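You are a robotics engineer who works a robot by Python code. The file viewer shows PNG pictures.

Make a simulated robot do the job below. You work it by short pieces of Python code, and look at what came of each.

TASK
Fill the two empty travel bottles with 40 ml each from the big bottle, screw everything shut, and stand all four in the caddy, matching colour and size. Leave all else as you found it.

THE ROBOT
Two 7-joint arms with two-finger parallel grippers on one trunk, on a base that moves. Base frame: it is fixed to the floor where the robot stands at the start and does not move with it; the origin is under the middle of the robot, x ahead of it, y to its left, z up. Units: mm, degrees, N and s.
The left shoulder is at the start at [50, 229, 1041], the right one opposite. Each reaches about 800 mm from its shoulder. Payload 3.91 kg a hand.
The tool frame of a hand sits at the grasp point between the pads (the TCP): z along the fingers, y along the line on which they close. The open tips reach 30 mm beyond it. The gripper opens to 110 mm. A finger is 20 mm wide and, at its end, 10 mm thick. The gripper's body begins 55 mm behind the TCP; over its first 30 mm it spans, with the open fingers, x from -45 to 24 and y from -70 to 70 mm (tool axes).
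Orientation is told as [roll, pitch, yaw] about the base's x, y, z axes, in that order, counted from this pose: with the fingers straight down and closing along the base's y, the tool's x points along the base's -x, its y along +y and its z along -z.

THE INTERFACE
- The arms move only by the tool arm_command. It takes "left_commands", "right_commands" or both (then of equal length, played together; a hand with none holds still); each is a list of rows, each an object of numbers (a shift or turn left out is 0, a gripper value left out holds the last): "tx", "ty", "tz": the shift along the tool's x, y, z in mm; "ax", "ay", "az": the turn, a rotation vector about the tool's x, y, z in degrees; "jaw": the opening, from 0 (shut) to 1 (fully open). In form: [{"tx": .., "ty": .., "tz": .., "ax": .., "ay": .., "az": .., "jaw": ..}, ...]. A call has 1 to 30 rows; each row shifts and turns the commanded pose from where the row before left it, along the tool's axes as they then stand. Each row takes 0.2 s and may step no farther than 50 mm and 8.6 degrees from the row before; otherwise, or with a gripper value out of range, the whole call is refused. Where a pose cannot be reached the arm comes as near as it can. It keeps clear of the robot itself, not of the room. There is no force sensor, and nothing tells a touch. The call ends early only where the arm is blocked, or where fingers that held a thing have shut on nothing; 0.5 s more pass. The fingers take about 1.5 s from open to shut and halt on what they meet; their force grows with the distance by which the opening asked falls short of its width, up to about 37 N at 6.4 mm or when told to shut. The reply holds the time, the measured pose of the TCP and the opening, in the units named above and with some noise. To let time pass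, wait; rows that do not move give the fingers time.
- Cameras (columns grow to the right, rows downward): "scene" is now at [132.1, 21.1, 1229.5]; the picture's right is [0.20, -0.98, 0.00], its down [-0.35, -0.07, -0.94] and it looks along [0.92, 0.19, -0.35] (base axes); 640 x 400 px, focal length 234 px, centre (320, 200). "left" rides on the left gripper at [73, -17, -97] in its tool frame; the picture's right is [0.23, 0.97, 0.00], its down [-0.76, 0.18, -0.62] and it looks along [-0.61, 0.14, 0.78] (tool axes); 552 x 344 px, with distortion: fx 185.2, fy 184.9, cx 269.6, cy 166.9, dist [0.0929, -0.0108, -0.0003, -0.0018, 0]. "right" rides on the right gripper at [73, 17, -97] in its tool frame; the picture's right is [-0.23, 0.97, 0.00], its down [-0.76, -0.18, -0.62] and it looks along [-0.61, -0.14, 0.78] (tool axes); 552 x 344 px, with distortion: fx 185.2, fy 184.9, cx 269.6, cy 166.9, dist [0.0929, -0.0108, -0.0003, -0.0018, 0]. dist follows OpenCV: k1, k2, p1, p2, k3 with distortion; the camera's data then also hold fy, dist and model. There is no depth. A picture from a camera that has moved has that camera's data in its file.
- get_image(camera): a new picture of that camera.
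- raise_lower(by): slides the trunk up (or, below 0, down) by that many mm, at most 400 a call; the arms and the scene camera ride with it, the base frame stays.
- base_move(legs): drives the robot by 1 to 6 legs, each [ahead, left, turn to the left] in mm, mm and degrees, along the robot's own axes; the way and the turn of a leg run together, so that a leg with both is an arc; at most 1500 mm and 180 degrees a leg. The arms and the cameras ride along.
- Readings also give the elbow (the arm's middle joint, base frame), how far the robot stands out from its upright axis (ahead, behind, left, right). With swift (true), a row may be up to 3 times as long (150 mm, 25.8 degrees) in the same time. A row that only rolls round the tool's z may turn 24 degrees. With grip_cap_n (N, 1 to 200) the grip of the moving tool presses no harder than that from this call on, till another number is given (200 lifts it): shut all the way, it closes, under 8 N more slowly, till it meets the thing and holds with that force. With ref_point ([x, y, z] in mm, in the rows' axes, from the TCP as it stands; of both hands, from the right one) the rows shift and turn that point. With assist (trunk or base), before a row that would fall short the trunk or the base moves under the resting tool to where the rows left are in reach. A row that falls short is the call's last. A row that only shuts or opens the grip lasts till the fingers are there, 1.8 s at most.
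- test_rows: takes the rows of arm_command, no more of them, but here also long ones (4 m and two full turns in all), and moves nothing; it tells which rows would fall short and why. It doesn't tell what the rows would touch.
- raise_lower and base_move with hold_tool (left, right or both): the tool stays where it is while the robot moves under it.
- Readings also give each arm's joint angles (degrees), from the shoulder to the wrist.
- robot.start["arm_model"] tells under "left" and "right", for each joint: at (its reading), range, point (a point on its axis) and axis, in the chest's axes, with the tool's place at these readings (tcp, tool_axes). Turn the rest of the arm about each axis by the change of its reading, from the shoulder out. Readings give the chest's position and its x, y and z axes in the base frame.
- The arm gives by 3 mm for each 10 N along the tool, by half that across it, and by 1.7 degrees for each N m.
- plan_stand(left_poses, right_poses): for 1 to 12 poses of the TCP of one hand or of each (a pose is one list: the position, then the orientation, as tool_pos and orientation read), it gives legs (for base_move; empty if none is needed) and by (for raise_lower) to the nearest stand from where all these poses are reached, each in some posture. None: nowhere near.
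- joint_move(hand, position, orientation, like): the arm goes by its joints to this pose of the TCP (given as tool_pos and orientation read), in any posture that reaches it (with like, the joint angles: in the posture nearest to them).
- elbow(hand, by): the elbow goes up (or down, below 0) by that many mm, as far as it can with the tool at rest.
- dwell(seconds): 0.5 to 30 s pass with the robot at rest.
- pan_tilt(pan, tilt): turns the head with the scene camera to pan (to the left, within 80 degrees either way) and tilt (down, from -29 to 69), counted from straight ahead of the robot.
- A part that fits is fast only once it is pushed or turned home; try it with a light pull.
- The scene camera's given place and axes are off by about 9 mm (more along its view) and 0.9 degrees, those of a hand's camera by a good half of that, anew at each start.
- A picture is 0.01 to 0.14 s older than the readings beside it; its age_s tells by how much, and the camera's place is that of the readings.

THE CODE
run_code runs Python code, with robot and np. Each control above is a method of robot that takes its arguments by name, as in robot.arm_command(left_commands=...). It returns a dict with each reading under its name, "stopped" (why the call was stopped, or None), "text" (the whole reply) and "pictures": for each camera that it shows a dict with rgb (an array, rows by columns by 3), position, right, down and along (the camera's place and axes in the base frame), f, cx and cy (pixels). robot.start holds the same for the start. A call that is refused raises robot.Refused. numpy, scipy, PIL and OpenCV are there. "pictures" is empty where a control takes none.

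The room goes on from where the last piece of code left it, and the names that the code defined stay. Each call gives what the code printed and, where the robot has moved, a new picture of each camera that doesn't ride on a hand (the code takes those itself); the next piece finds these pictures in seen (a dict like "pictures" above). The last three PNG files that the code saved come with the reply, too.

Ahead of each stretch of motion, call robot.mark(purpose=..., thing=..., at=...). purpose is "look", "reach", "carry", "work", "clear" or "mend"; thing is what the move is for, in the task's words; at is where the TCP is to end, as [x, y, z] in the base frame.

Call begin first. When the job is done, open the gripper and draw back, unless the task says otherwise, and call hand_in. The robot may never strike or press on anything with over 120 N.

Request:
begin()

```text
The code runs in /workdir/runs/start0.
t: 0.0
left_tool_pos: [410.0, 165.3, 1014.4]
left_orientation: [0.0, 0.0, 0.0]
left_finger_gap: 110.0
left_joint angles: [95.4, 39.6, -65.8, 105.8, 102.5, -115.2, 70.0]
left_elbow: [300.1, 411.6, 1070.5]
right_tool_pos: [357.0, -217.6, 1081.5]
right_orientation: [0.1, 0.1, 0.1]
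right_finger_gap: 110.1
right_joint angles: [114.9, 51.0, -75.1, 110.1, -61.1, 115.2, -112.2]
right_elbow: [237.2, -457.4, 1136.5]
trunk travel left (down, up): [-261.0, 242.0]
robot x, y, heading: [-0.2, 1.8, -0.1]
stands out: [455.0, 295.0, 482.0, 525.0]
chest position: [0.1, -0.0, 1040.9]
chest axes: [[1.0, 0.0, 0.0], [0.0, 1.0, 0.0], [0.0, 0.0, 1.0]]
head pan, tilt: [11.6, 20.7]
at 0 s; pictures: scene
```

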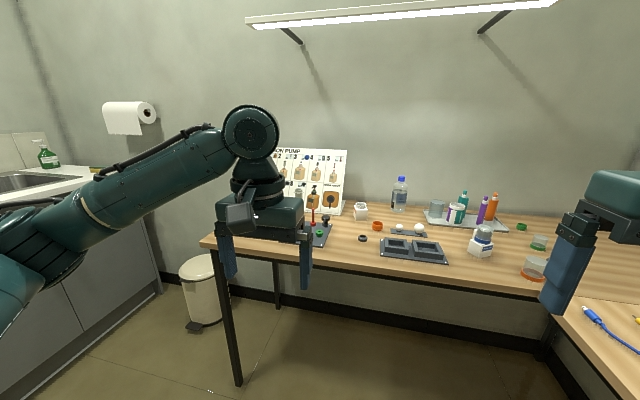

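```python
from PIL import Image
import cv2, json
print(robot.start.keys())
print(robot.start['text'])
print(robot.start['arm_model'])
def save(rgb,name,crop=None,scale=3):
    im=Image.fromarray(rgb)
    if crop: im=im.crop(crop)
    im=im.resize((int(im.width*scale),int(im.height*scale)),Image.LANCZOS)
    im.save(name)
r=robot.get_image(camera='scene')
print(r.keys())
p=r['pictures']['scene']
print({k:v for k,v in p.items() if k!='rgb'})
save(p['rgb'],'a.png',(260,130,580,310),4)
for c in ['left','right']:
    r=robot.get_image(camera=c)
    p=r['pictures'][c]
    print({k:v for k,v in p.items() if k!='rgb'})
    save(p['rgb'],c+'.png',None,2)
```

```text
dict_keys(['stopped', 'text', 't', 'left_tool_pos', 'left_orientation', 'left_finger_gap', 'left_joint angles', 'left_elbow', 'right_tool_pos', 'right_orientation', 'right_finger_gap', 'right_joint angles', 'right_elbow', 'trunk travel left (down, up)', 'robot x, y, heading', 'stands out', 'chest position', 'chest axes', 'head pan, tilt', 'pictures', 'arm_model'])
t: 0.0
left_tool_pos: [410.0, 165.3, 1014.4]
left_orientation: [0.0, 0.0, 0.0]
left_finger_gap: 110.0
left_joint angles: [95.4, 39.6, -65.8, 105.8, 102.5, -115.2, 70.0]
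left_elbow: [300.1, 411.6, 1070.5]
right_tool_pos: [357.0, -217.6, 1081.5]
right_orientation: [0.1, 0.1, 0.1]
right_finger_gap: 110.1
right_joint angles: [114.9, 51.0, -75.1, 110.1, -61.1, 115.2, -112.2]
right_elbow: [237.2, -457.4, 1136.5]
trunk travel left (down, up): [-261.0, 242.0]
robot x, y, heading: [-0.2, 1.8, -0.1]
stands out: [455.0, 295.0, 482.0, 525.0]
chest position: [0.1, -0.0, 1040.9]
chest axes: [[1.0, 0.0, 0.0], [0.0, 1.0, 0.0], [0.0, 0.0, 1.0]]
head pan, tilt: [11.6, 20.7]
{'left': {'at': [95.36, 39.56, -65.79, 105.81, 102.48, -115.17, 69.98], 'range': [[-66.0, 170.0], [-23.0, 147.0], [-147.0, 147.0], [2.0, 144.0], [-164.0, 164.0], [-115.0, 115.0], [-172.0, 172.0]], 'point': [[50.0, 164.6, 0.0], [50.0, 229.0, 0.0], [121.4, 288.2, 6.7], [298.7, 412.4, 31.6], [346.3, 339.2, 76.3], [409.6, 165.8, 163.1], [409.6, 165.8, 108.1]], 'axis': [[0.0, -1.0, 0.0], [-0.0934, 0.0, 0.9956], [-0.7676, -0.6369, -0.072], [0.3452, -0.3161, -0.8837], [-0.3106, 0.85, -0.4254], [-0.9393, -0.343, 0.0003], [0.0003, 0.0002, 1.0]], 'slides': [False, False, False, False, False, False, False], 'tcp': [409.6, 165.7, -26.9], 'tool_axes': [[-1.0, -0.0007, 0.0003], [-0.0007, 1.0, -0.0002], [-0.0003, -0.0002, -1.0]]}, 'right': {'at': [114.87, 51.04, -75.07, 110.12, -61.1, 115.16, -112.2], 'range': [[-66.0, 170.0], [-23.0, 147.0], [-147.0, 147.0], [2.0, 144.0], [-164.0, 164.0], [-115.0, 115.0], [-172.0, 172.0]], 'point': [[50.0, -164.6, 0.0], [50.0, -229.0, 0.0], [103.1, -301.3, 24.6], [238.3, -457.9, 93.0], [285.8, -387.9, 142.5], [355.6, -216.9, 229.3], [355.6, -216.9, 174.3]], 'axis': [[0.0, -1.0, 0.0], [0.4205, 0.0, -0.9073], [0.5705, -0.7776, 0.2644], [-0.5881, -0.162, 0.7924], [0.342, 0.838, 0.4252], [-0.9259, 0.3779, 0.0], [0.0, 0.0, -1.0]], 'slides': [False, False, False, False,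 False, False, False], 'tcp': [355.6, -216.9, 39.3], 'tool_axes': [[-1.0, 0.0, 0.0], [0.0, 1.0, 0.0], [0.0, 0.0, -1.0]]}}
dict_keys(['stopped', 'text', 'taken', 'pictures'])
{'position': array([ 132.1,   21.1, 1229.5]), 'right': array([ 0.2011, -0.9796,  0.    ]), 'down': array([-0.3461, -0.0711, -0.9355]), 'along': array([ 0.9164,  0.1881, -0.3533]), 'f': 234.4, 'cx': 320.0, 'cy': 200.0, 'age_s': 0.044}
{'position': array([ 336.9,  148.9, 1112.2]), 'right': array([-2.284e-01,  9.736e-01, -5.000e-04]), 'down': array([0.7616, 0.179 , 0.6228]), 'along': array([ 0.6064,  0.142 , -0.7824]), 'f': 185.2, 'cx': 269.6, 'cy': 166.9, 'fy': 184.9, 'dist': array([ 0.0929, -0.0108, -0.0003, -0.0018,  0.    ]), 'model': 'radial', 'age_s': 0.035}
{'position': array([ 283.2, -200.3, 1179.6]), 'right': array([2.275e-01, 9.737e-01, 9.000e-04]), 'down': array([ 0.7619, -0.1786,  0.6226]), 'along': array([ 0.6064, -0.141 , -0.7826]), 'f': 185.2, 'cx': 269.6, 'cy': 166.9, 'fy': 184.9, 'dist': array([ 0.0929, -0.0108, -0.0003, -0.0018,  0.    ]), 'model': 'radial', 'age_s': 0.021}
at 0 s; pictures: a.png, left.png, right.png
```

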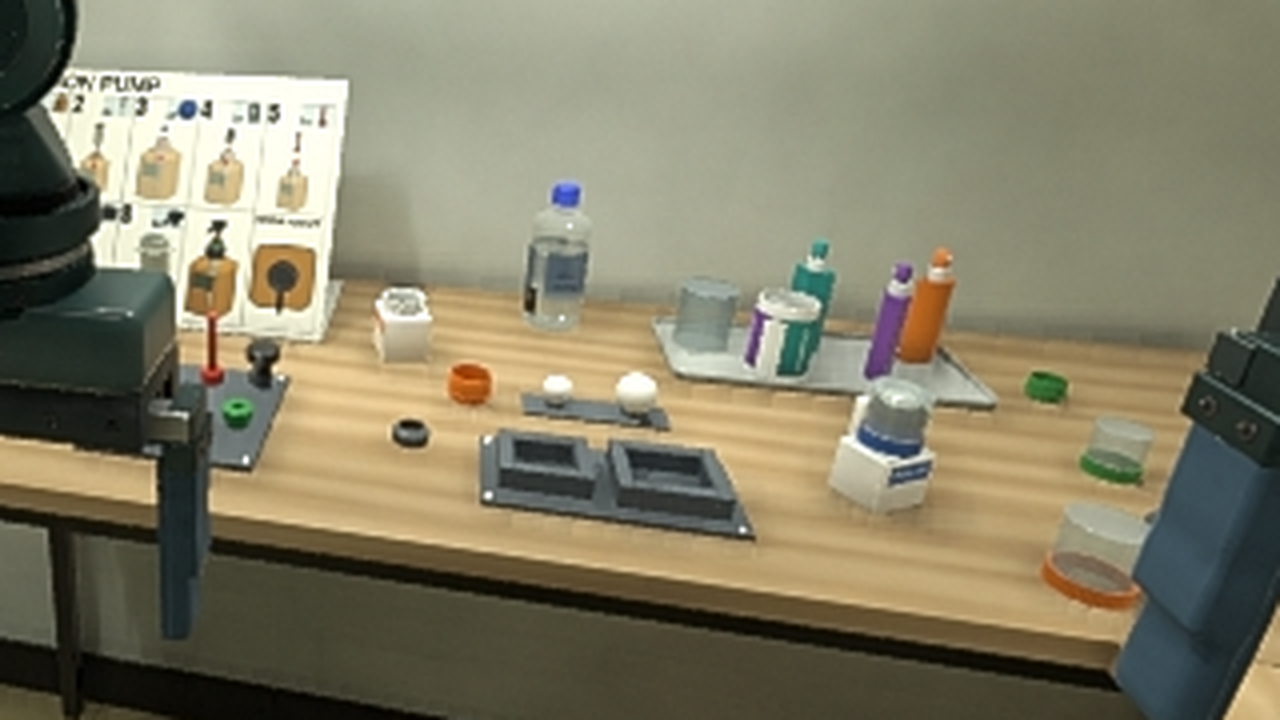

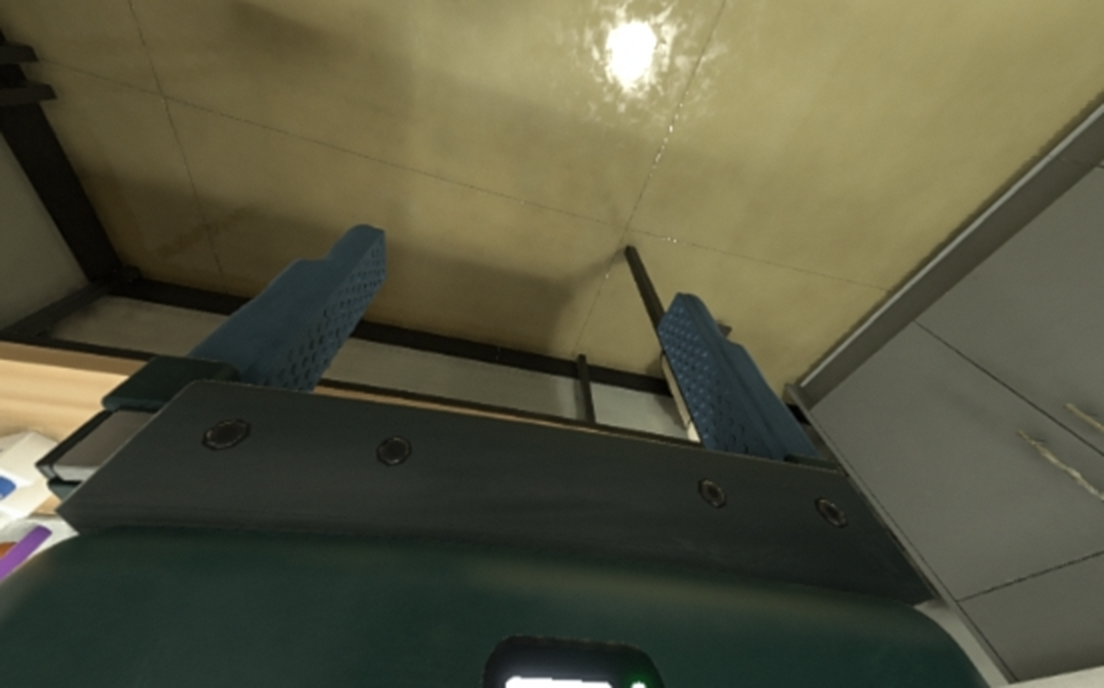

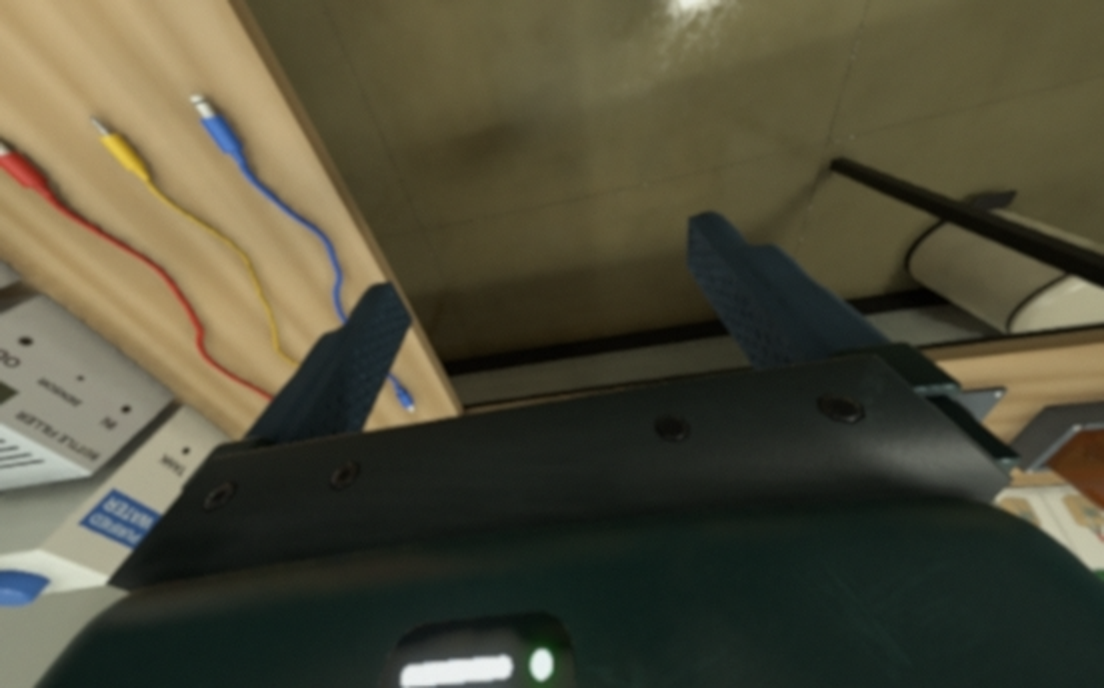

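```python
robot.mark(purpose="look",thing="travel bottles and caddy",at=[357,-218,1081])
r=robot.pan_tilt(pan=-55,tilt=25)
print(r['text'])
p=robot.get_image(camera='scene')['pictures']['scene']
P1=p
save(p['rgb'],'a.png',None,2)
```

```text
t: 1.8
left_tool_pos: [410.0, 165.3, 1014.4]
left_orientation: [0.0, 0.0, 0.0]
left_finger_gap: 110.0
left_joint angles: [95.4, 39.6, -65.8, 105.8, 102.5, -115.2, 70.0]
left_elbow: [300.1, 411.6, 1070.5]
right_tool_pos: [357.0, -217.6, 1081.5]
right_orientation: [0.1, 0.1, 0.1]
right_finger_gap: 110.1
right_joint angles: [114.9, 51.0, -75.1, 110.1, -61.1, 115.2, -112.2]
right_elbow: [237.2, -457.4, 1136.5]
trunk travel left (down, up): [-261.0, 242.0]
robot x, y, heading: [-0.2, 1.8, -0.1]
stands out: [455.0, 295.0, 482.0, 525.0]
chest position: [0.1, -0.0, 1040.9]
chest axes: [[1.0, 0.0, 0.0], [0.0, 1.0, 0.0], [0.0, 0.0, 1.0]]
head pan, tilt: [-55.0, 25.0]
at 2 s; pictures: scene, a.png
```

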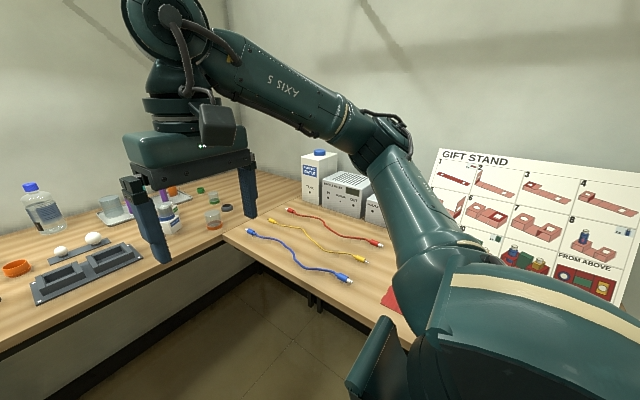

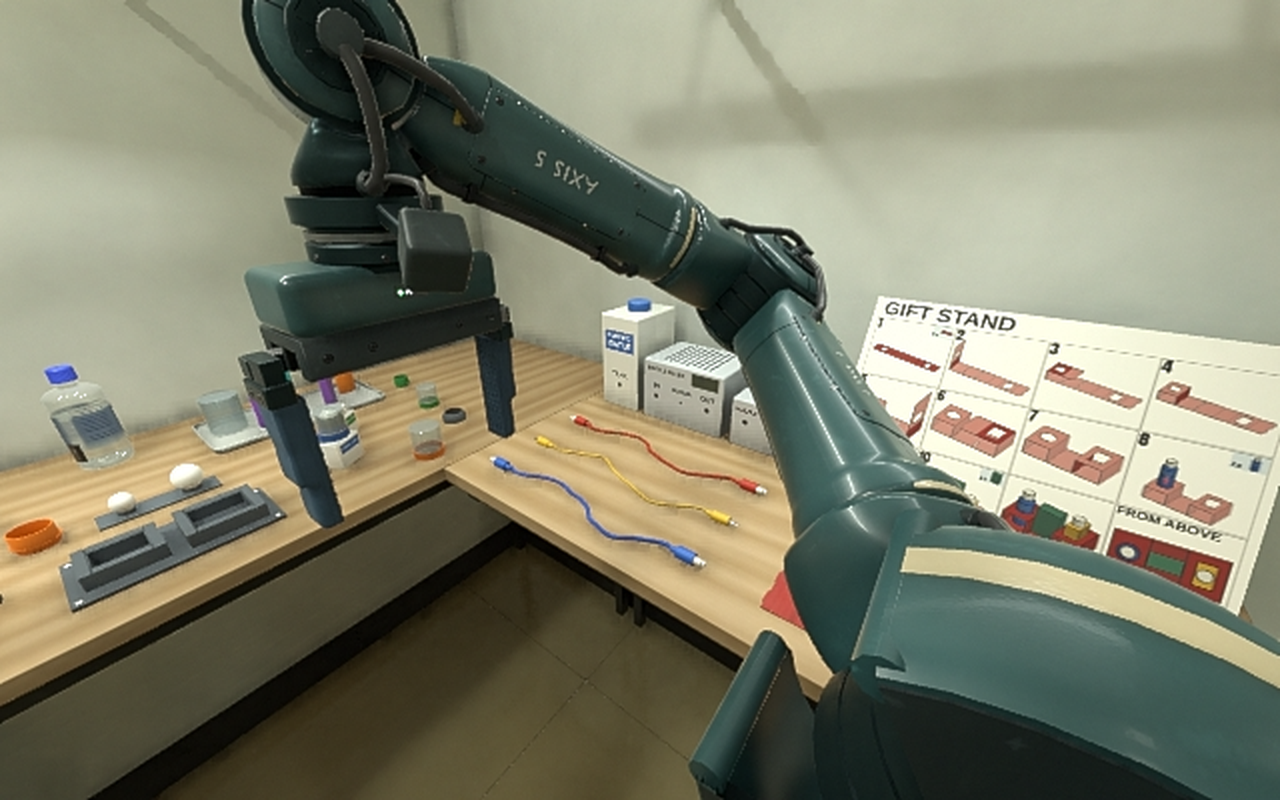

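```python
P0=robot.start['pictures']['scene']
def ray(p,u,v):
    if 'dist' in p and p.get('dist') is not None:
        K=np.array([[p['f'],0,p['cx']],[0,p['fy'],p['cy']],[0,0,1]])
        x,y=cv2.undistortPoints(np.array([[[u,v]]],float),K,np.array(p['dist'],float)).ravel()
    else:
        x=(u-p['cx'])/p['f']; y=(v-p['cy'])/p['f']
    d=np.array(p['along'])+x*np.array(p['right'])+y*np.array(p['down'])
    return np.array(p['position'],float), d/np.linalg.norm(d)
def onz(p,u,v,z):
    o,d=ray(p,u,v); return o+d*(z-o[2])/d[2]
def proj(p,X):
    d=np.array(X,float)-p['position']
    c=np.array([d@p['right'],d@p['down'],d@p['along']])
    if 'dist' in p and p.get('dist') is not None:
        K=np.array([[p['f'],0,p['cx']],[0,p['fy'],p['cy']],[0,0,1]])
        return cv2.projectPoints(c.reshape(1,1,3),np.zeros(3),np.zeros(3),K,np.array(p['dist'],float))[0].ravel()
    return np.array([p['cx']+p['f']*c[0]/c[2],p['cy']+p['f']*c[1]/c[2]])
def tri(obs):
    A=np.zeros((3,3));b=np.zeros(3)
    rs=[ray(*o) for o in obs]
    for o,d in rs:
        M=np.eye(3)-np.outer(d,d);A+=M;b+=M@o
    X=np.linalg.solve(A,b)
    return X,[round(float(np.linalg.norm(np.cross(X-o,d))),1) for o,d in rs]
np.set_printoptions(precision=1,suppress=True)
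print(onz(P0,238,385,0), onz(P0,278,309,0))
for z in (700,750,800):
    print(z,onz(P0,200,243,z),onz(P0,540,294,z),onz(P1,224,237,z),onz(P1,0,345,z), onz(P0,400,210,z),onz(P0,480,222,z))
save(P0['rgb'],'a.png',(400,160,580,300),7)
save(P1['rgb'],'b.png',(0,160,260,320),5)
```

```text
[777.3 555.7   0. ] [1254.1  536.7    0. ]
700 [888.6 703.6 700. ] [ 834.5 -531.2  700. ] [ 842.4 -503.6  700. ] [878.7  49.4 700. ] [1438.7 -179.9  700. ] [1357.9 -563.8  700. ]
750 [817.2 639.1 750. ] [ 768.2 -479.1  750. ] [ 770.2 -463.5  750. ] [803.   36.5 750. ] [1315.3 -160.9  750. ] [1242.2 -508.6  750. ]
800 [745.7 574.7 800. ] [ 701.9 -426.9  800. ] [ 698.  -423.4  800. ] [727.3  23.6 800. ] [1191.9 -141.9  800. ] [1126.4 -453.3  800. ]
at 2 s; pictures: a.png, b.png
```

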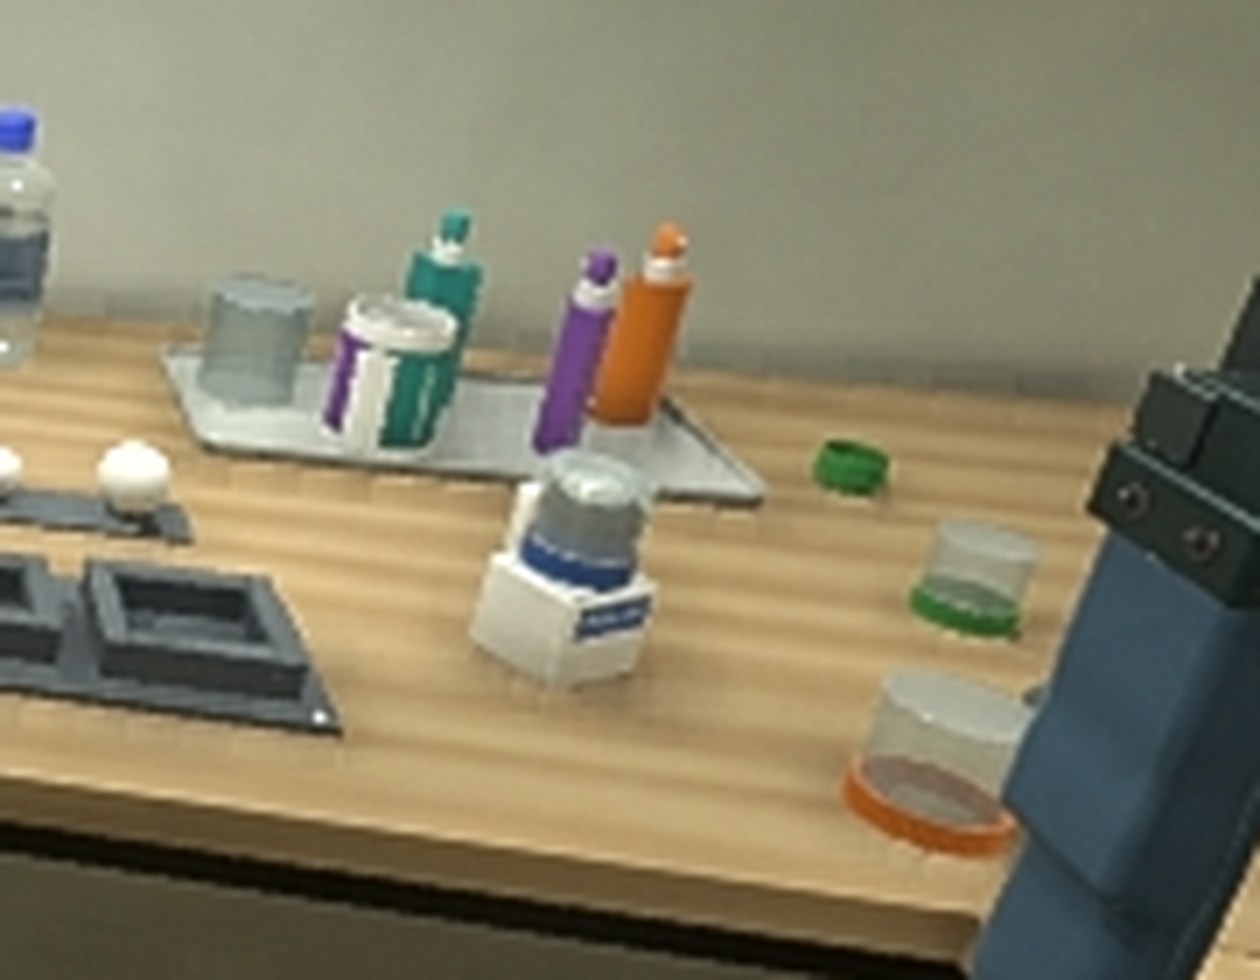

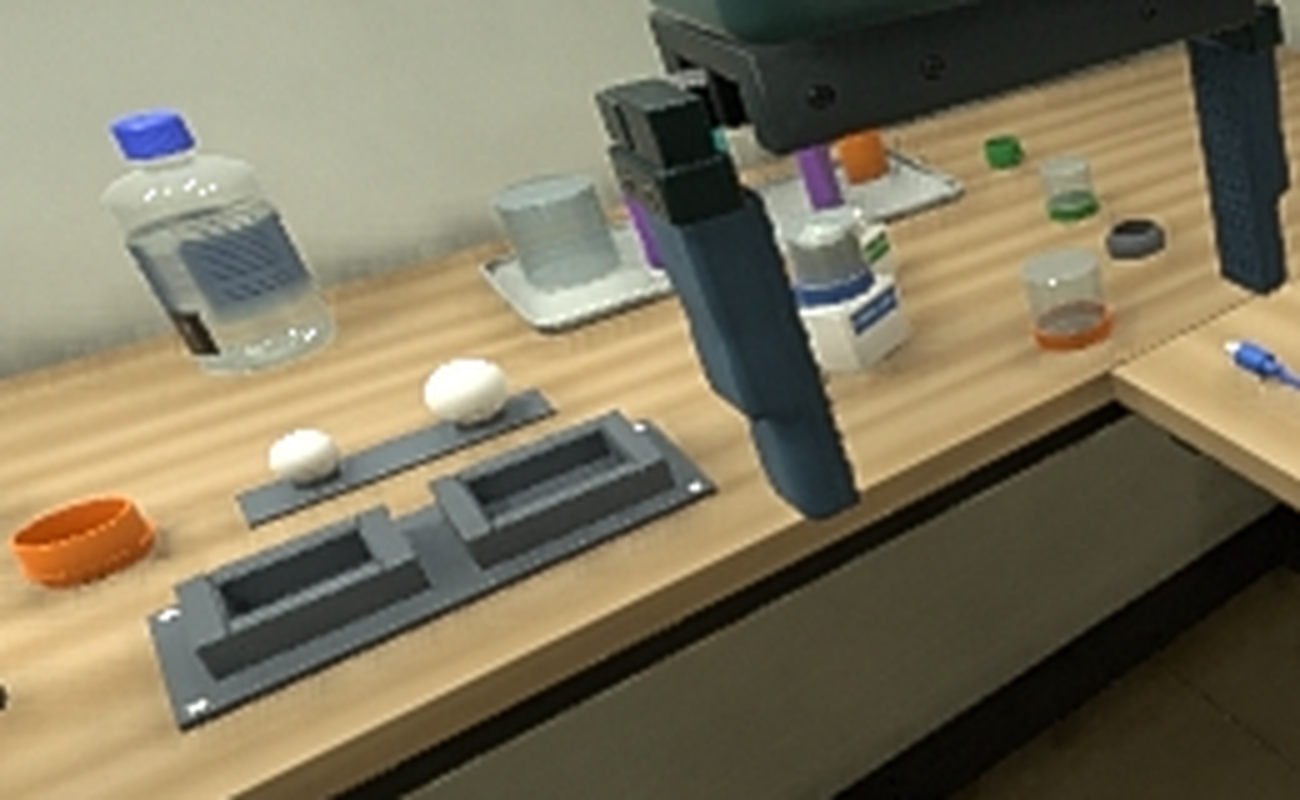

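```python
r=robot.pan_tilt(pan=80,tilt=18)
p=robot.get_image(camera='scene')['pictures']['scene']
P2=p
save(p['rgb'],'a.png',None,2)
```

```text
at 4 s; pictures: scene, a.png
```

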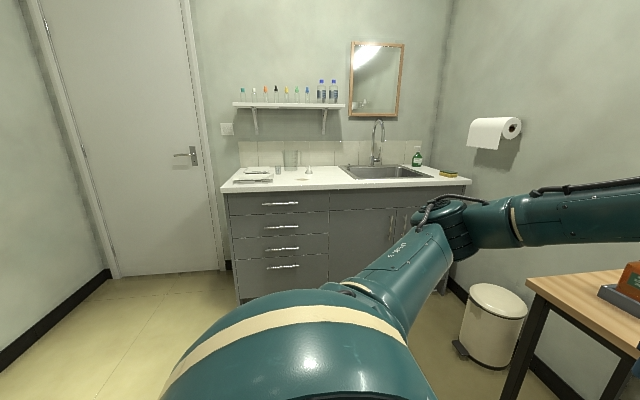

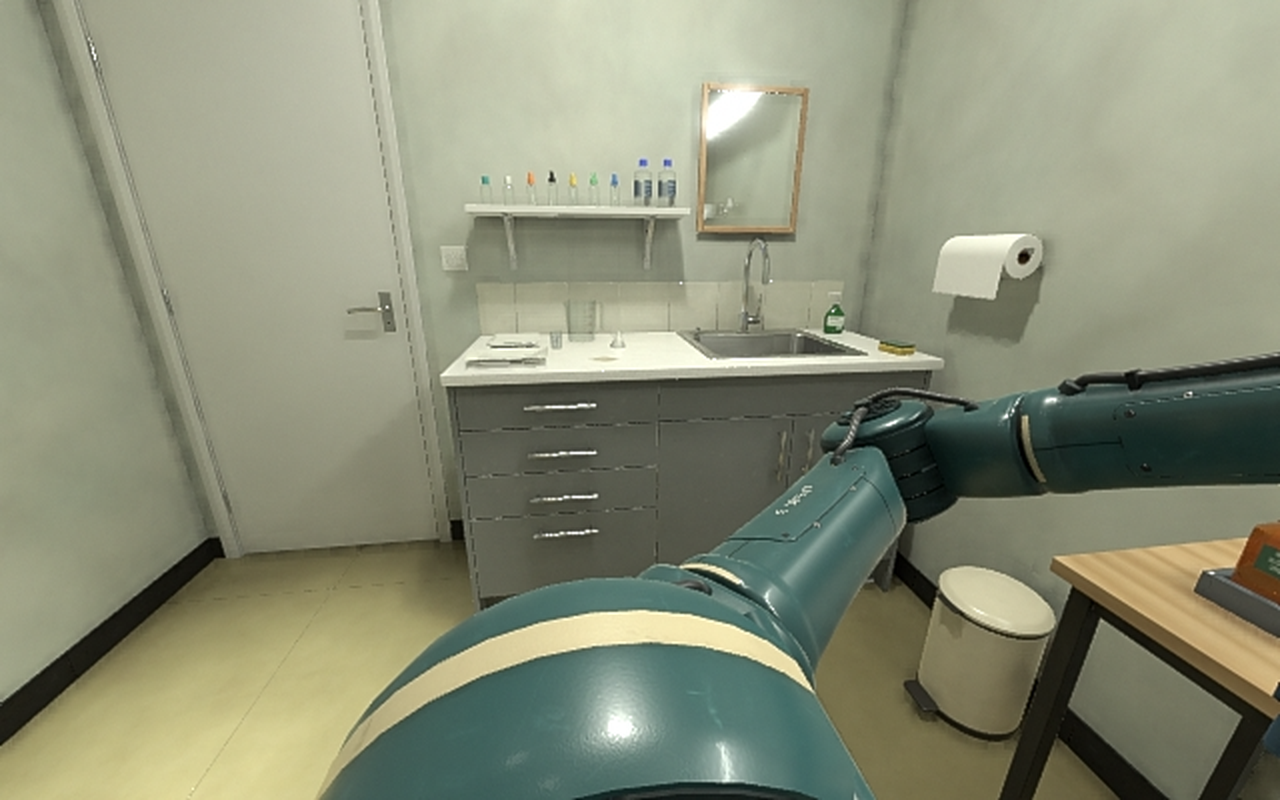

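```python
save(P2['rgb'],'a.png',(210,30,470,200),5)
r=robot.pan_tilt(pan=-80,tilt=15)
p=robot.get_image(camera='scene')['pictures']['scene']
P3=p
save(p['rgb'],'b.png',None,2)
print(onz(P2,110,280,0),onz(P2,0,372,0),onz(P2,240,306,0))
```

```text
[-1388.   2036.5     0. ] [-1448.  1273.     0.] [-278.4 1542.3    0. ]
at 7 s; pictures: scene, a.png, b.png
```

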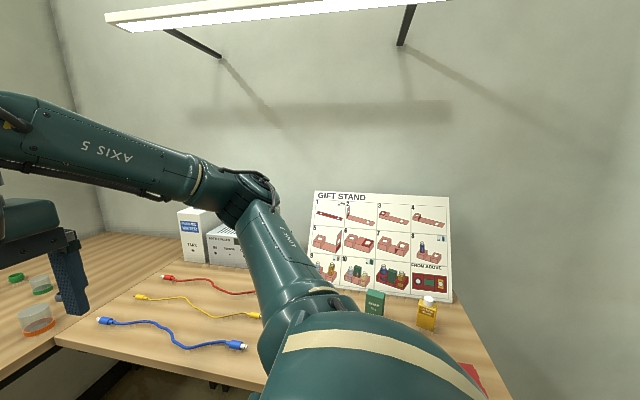

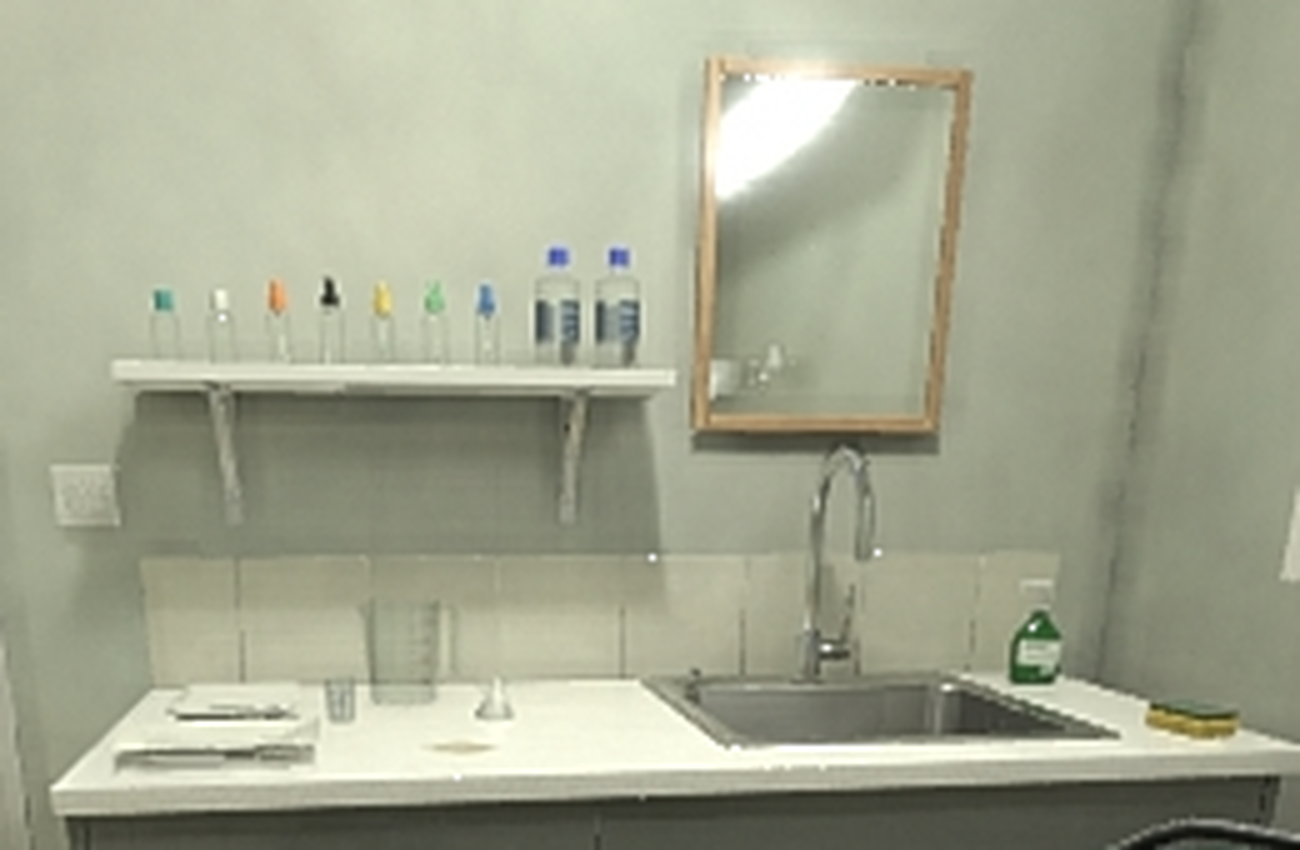

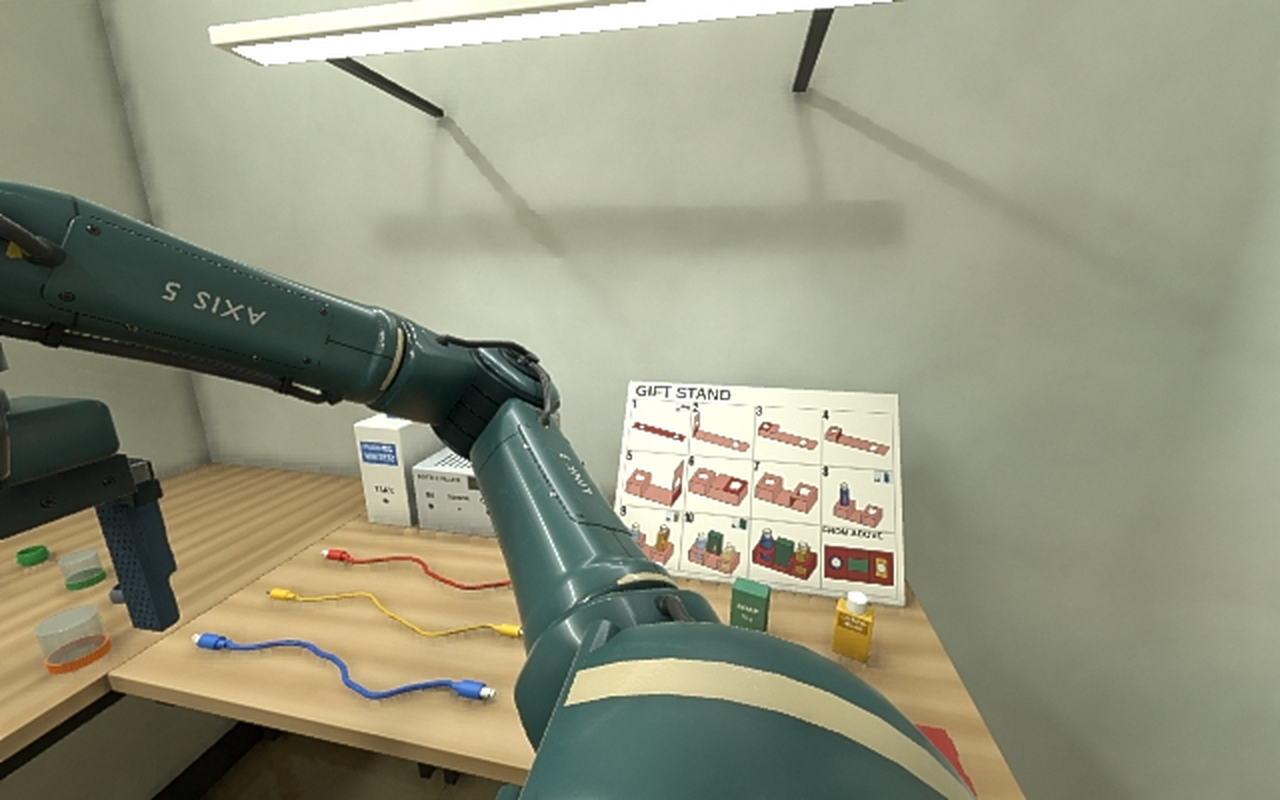

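```python
robot.mark(purpose="look",thing="travel bottles and caddy",at=[100,500,1081])
r=robot.base_move(legs=[[0,150,75]])
print(r['stopped'],r['robot x, y, heading'])
r=robot.pan_tilt(pan=80,tilt=15)
p=robot.get_image(camera='scene')['pictures']['scene']
P4=p
save(p['rgb'],'a.png',None,2)
print(r['text'])
```

```text
None [-85.1, 108.3, 75.7]
t: 13.8
left_tool_pos: [-144.3, 547.8, 1013.8]
left_orientation: [0.0, 0.0, 75.6]
left_finger_gap: 110.0
left_joint angles: [95.4, 39.6, -65.8, 105.8, 102.5, -115.2, 70.0]
left_elbow: [-412.9, 500.7, 1073.2]
right_tool_pos: [213.1, 400.7, 1079.7]
right_orientation: [0.0, -0.1, 75.8]
right_finger_gap: 110.1
right_joint angles: [114.9, 51.0, -75.1, 110.1, -61.1, 115.2, -112.2]
right_elbow: [416.2, 229.5, 1133.9]
trunk travel left (down, up): [-261.0, 242.0]
robot x, y, heading: [-85.2, 108.3, 75.7]
stands out: [455.0, 295.0, 482.0, 525.0]
chest position: [-84.2, 109.8, 1040.3]
chest axes: [[0.2469, 0.969, 0.0], [-0.969, 0.2469, 0.0], [0.0, 0.0, 1.0]]
head pan, tilt: [79.9, 15.0]
at 14 s; pictures: scene, a.png
```

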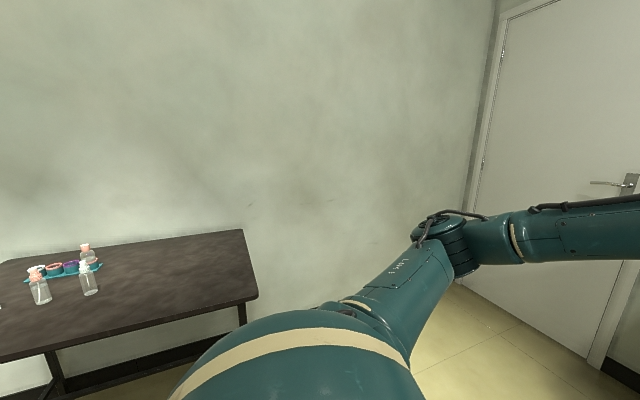

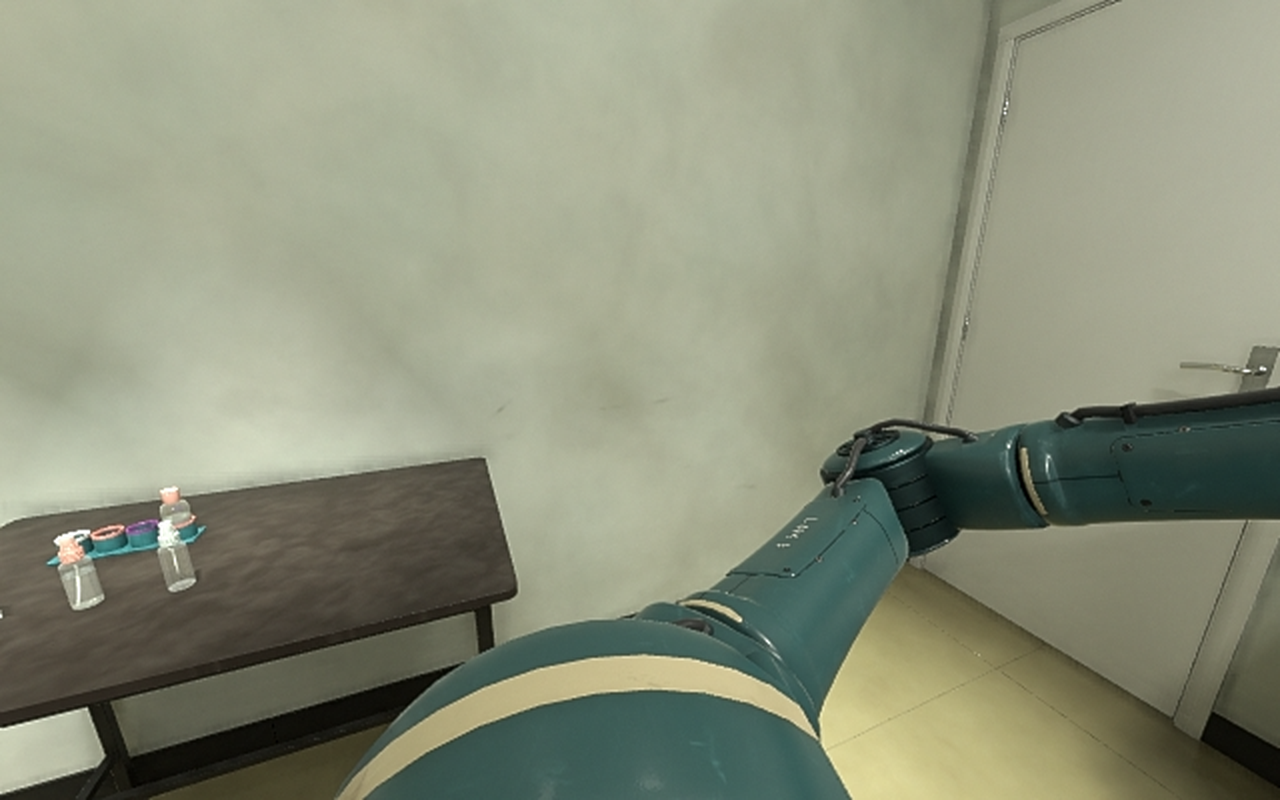

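```python
save(P4['rgb'],'a.png',(0,225,140,320),8)
for z in (700,750,800):
    print(z,[onz(P4,u,v,z) for u,v in [(243,229),(258,294),(0,357),(10,260),(43,302),(90,293),(26,281),(102,265)]])
print(onz(P4,60,395,0),onz(P4,458,284,0))
```

```text
700 [array([-1583.2,   305.3,   700. ]), array([-922.1,  278. ,  700. ]), array([-940.9, -364.6,  700. ]), array([-1632.3,  -707.8,   700. ]), array([-1180.7,  -394.2,   700. ]), array([-1176.8,  -270.3,   700. ]), array([-1374.3,  -529.9,   700. ]), array([-1403.8,  -308.5,   700. ])]
750 [array([-1452.8,   293.8,   750. ]), array([-852.8,  269.1,  750. ]), array([-869.9, -314. ,  750. ]), array([-1497.3,  -625.5,   750. ]), array([-1087.5,  -340.9,   750. ]), array([-1084. ,  -228.5,   750. ]), array([-1263.2,  -464. ,   750. ]), array([-1289.9,  -263.1,   750. ])]
800 [array([-1322.3,   282.4,   800. ]), array([-783.6,  260.2,  800. ]), array([-798.9, -263.4,  800. ]), array([-1362.3,  -543.1,   800. ]), array([-994.3, -287.5,  800. ]), array([-991.1, -186.6,  800. ]), array([-1152.1,  -398.1,   800. ]), array([-1176.1,  -217.7,   800. ])]
[-1507.3  -635.8     0. ] [-1306.8  2021.      0. ]
at 14 s; pictures: a.png
```

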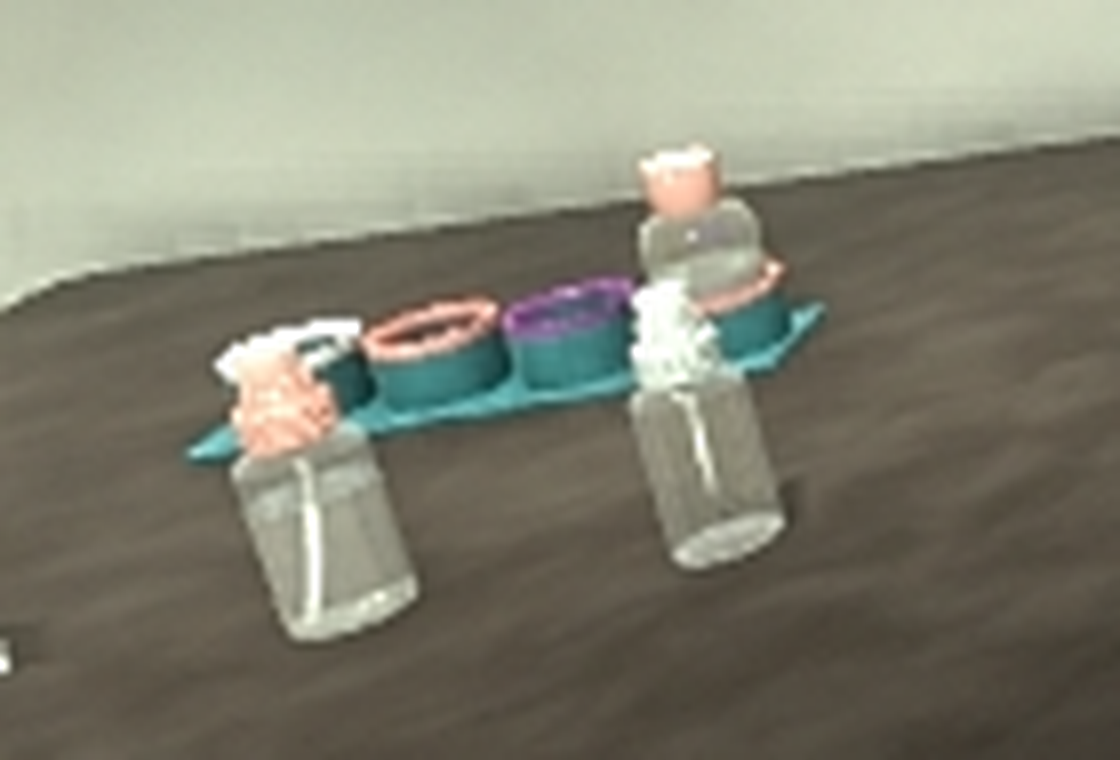

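```python
for z in (750,790):
    print(z,[onz(P3,u,v,z) for u,v in [(455,295),(512,399),(56,338),(262,385)]])
print(onz(P2,526,281,750),onz(P2,526,281,790))
```

```text
750 [array([-267.4, -819.2,  750. ]), array([-260.1, -502.9,  750. ]), array([ 788.5, -463.4,  750. ]), array([ 228.1, -443.9,  750. ])]
790 [array([-241.7, -760.9,  790. ]), array([-235. , -470.4,  790. ]), array([ 728. , -434.1,  790. ]), array([ 213.4, -416.2,  790. ])]
[818.9 621.6 750. ] [755.3 578.8 790. ]
at 14 s; pictures: none, as the robot has not moved
```

```python
def leg_to(cur,tgt):
    dth=(tgt[2]-cur[2]+180)%360-180
    a=np.radians(cur[2]+dth/2); h=np.radians(dth)/2
    s=np.sin(h)/h if abs(h)>1e-6 else 1
    d=np.array(tgt[:2],float)-np.array(cur[:2])
    return [float((np.cos(a)*d[0]+np.sin(a)*d[1])/s),float((-np.sin(a)*d[0]+np.cos(a)*d[1])/s),float(dth)]
robot.mark(purpose="reach",thing="travel bottles",at=[-790,-235,1014])
lg=leg_to(r['robot x, y, heading'],[-380,-70,180]);print(lg)
r=robot.base_move(legs=[lg])
print(r['stopped'],r['robot x, y, heading'])
r=robot.pan_tilt(pan=25,tilt=35)
p=robot.get_image(camera='scene')['pictures']['scene']
P5=p
save(p['rgb'],'a.png',None,2)
print(r['text'])
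L5=robot.get_image(camera='left')['pictures']['left'];save(L5['rgb'],'l.png',None,2)
```

```text
[46.22181926994236, 394.4332595237182, 104.30000000000001]
None [-382.9, -69.5, -179.7]
t: 20.3
left_tool_pos: [-789.8, -238.9, 1014.3]
left_orientation: [0.0, 0.0, -179.7]
left_finger_gap: 110.0
left_joint angles: [95.4, 39.6, -65.8, 105.8, 102.5, -115.2, 70.0]
left_elbow: [-673.5, -488.5, 1074.1]
right_tool_pos: [-738.2, 144.0, 1080.5]
right_orientation: [-0.1, 0.0, -179.6]
right_finger_gap: 110.1
right_joint angles: [114.9, 51.0, -75.1, 110.1, -61.1, 115.2, -112.2]
right_elbow: [-624.4, 386.4, 1132.5]
trunk travel left (down, up): [-261.0, 242.0]
robot x, y, heading: [-382.9, -69.6, -179.7]
stands out: [455.0, 295.0, 482.0, 525.0]
chest position: [-381.4, -71.1, 1041.1]
chest axes: [[-1.0, -0.0069, 0.0], [0.0069, -1.0, 0.0], [0.0, 0.0, 1.0]]
head pan, tilt: [25.0, 34.9]
at 20 s; pictures: scene, a.png, l.png
```

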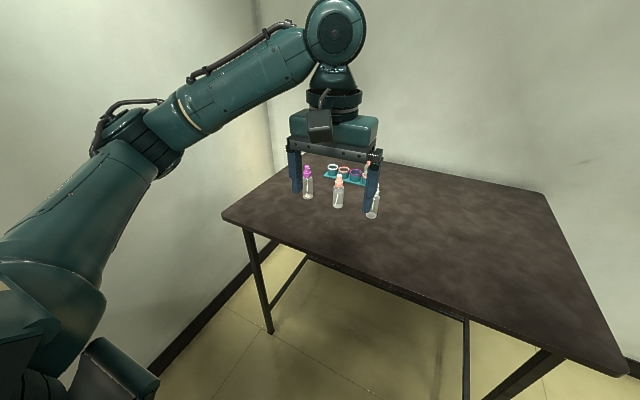

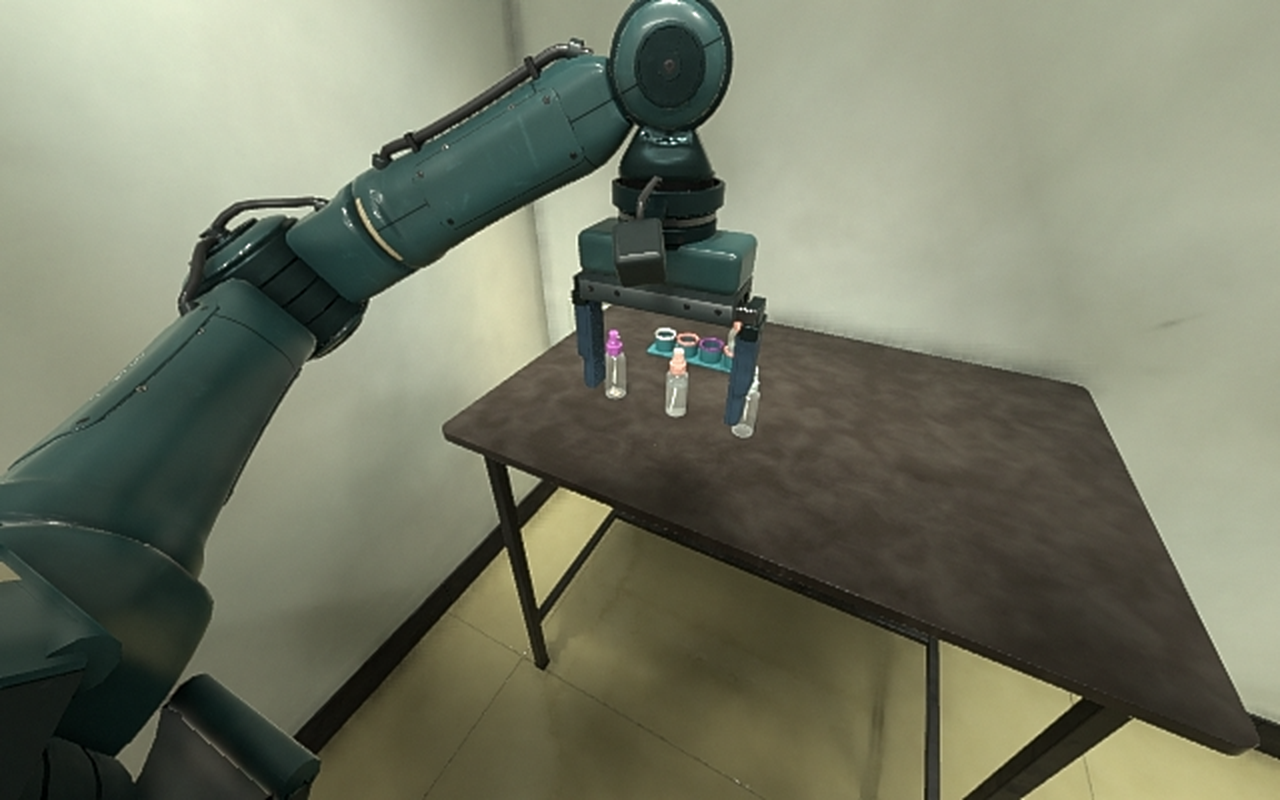

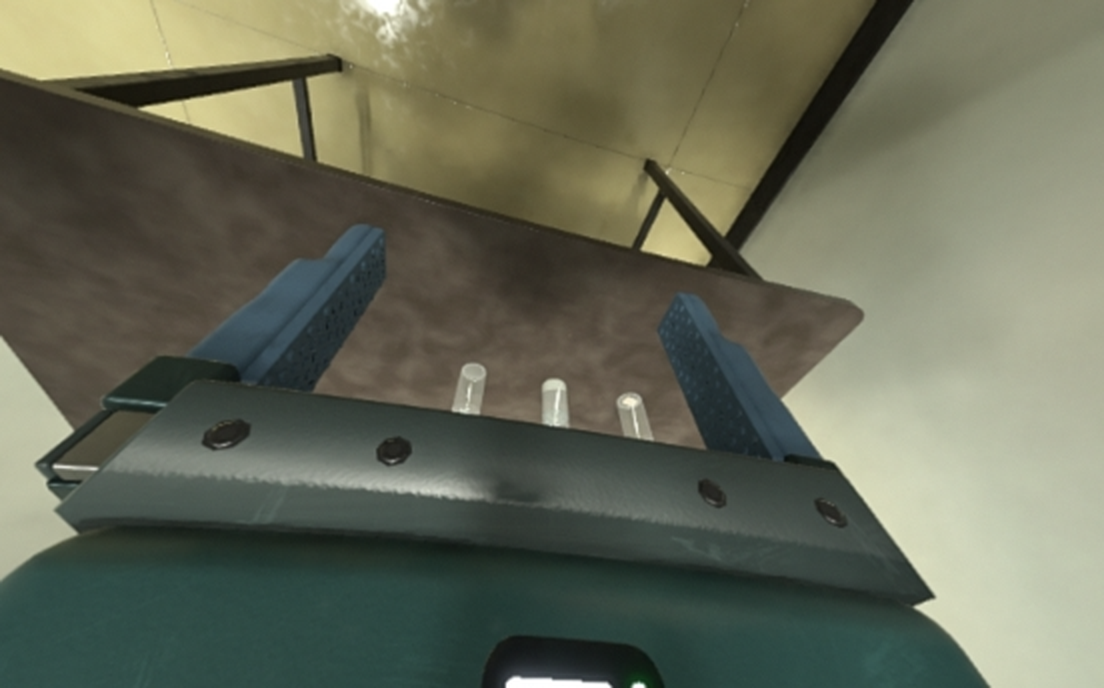

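```python
def avgpic(cam,n=6):
    ps=[robot.get_image(camera=cam)['pictures'][cam] for _ in range(n)]
    p=dict(ps[-1]); p['rgb']=np.mean([q['rgb'].astype(float) for q in ps],0).round().astype(np.uint8)
    return p
P5=avgpic('scene');L5=avgpic('left');R5=avgpic('right')
save(P5['rgb'],'a.png',(290,150,400,225),11)
save(L5['rgb'],'b.png',(215,170,335,225),10)
save(R5['rgb'],'c.png',None,2)
```

```text
at 20 s; pictures: a.png, b.png, c.png
```

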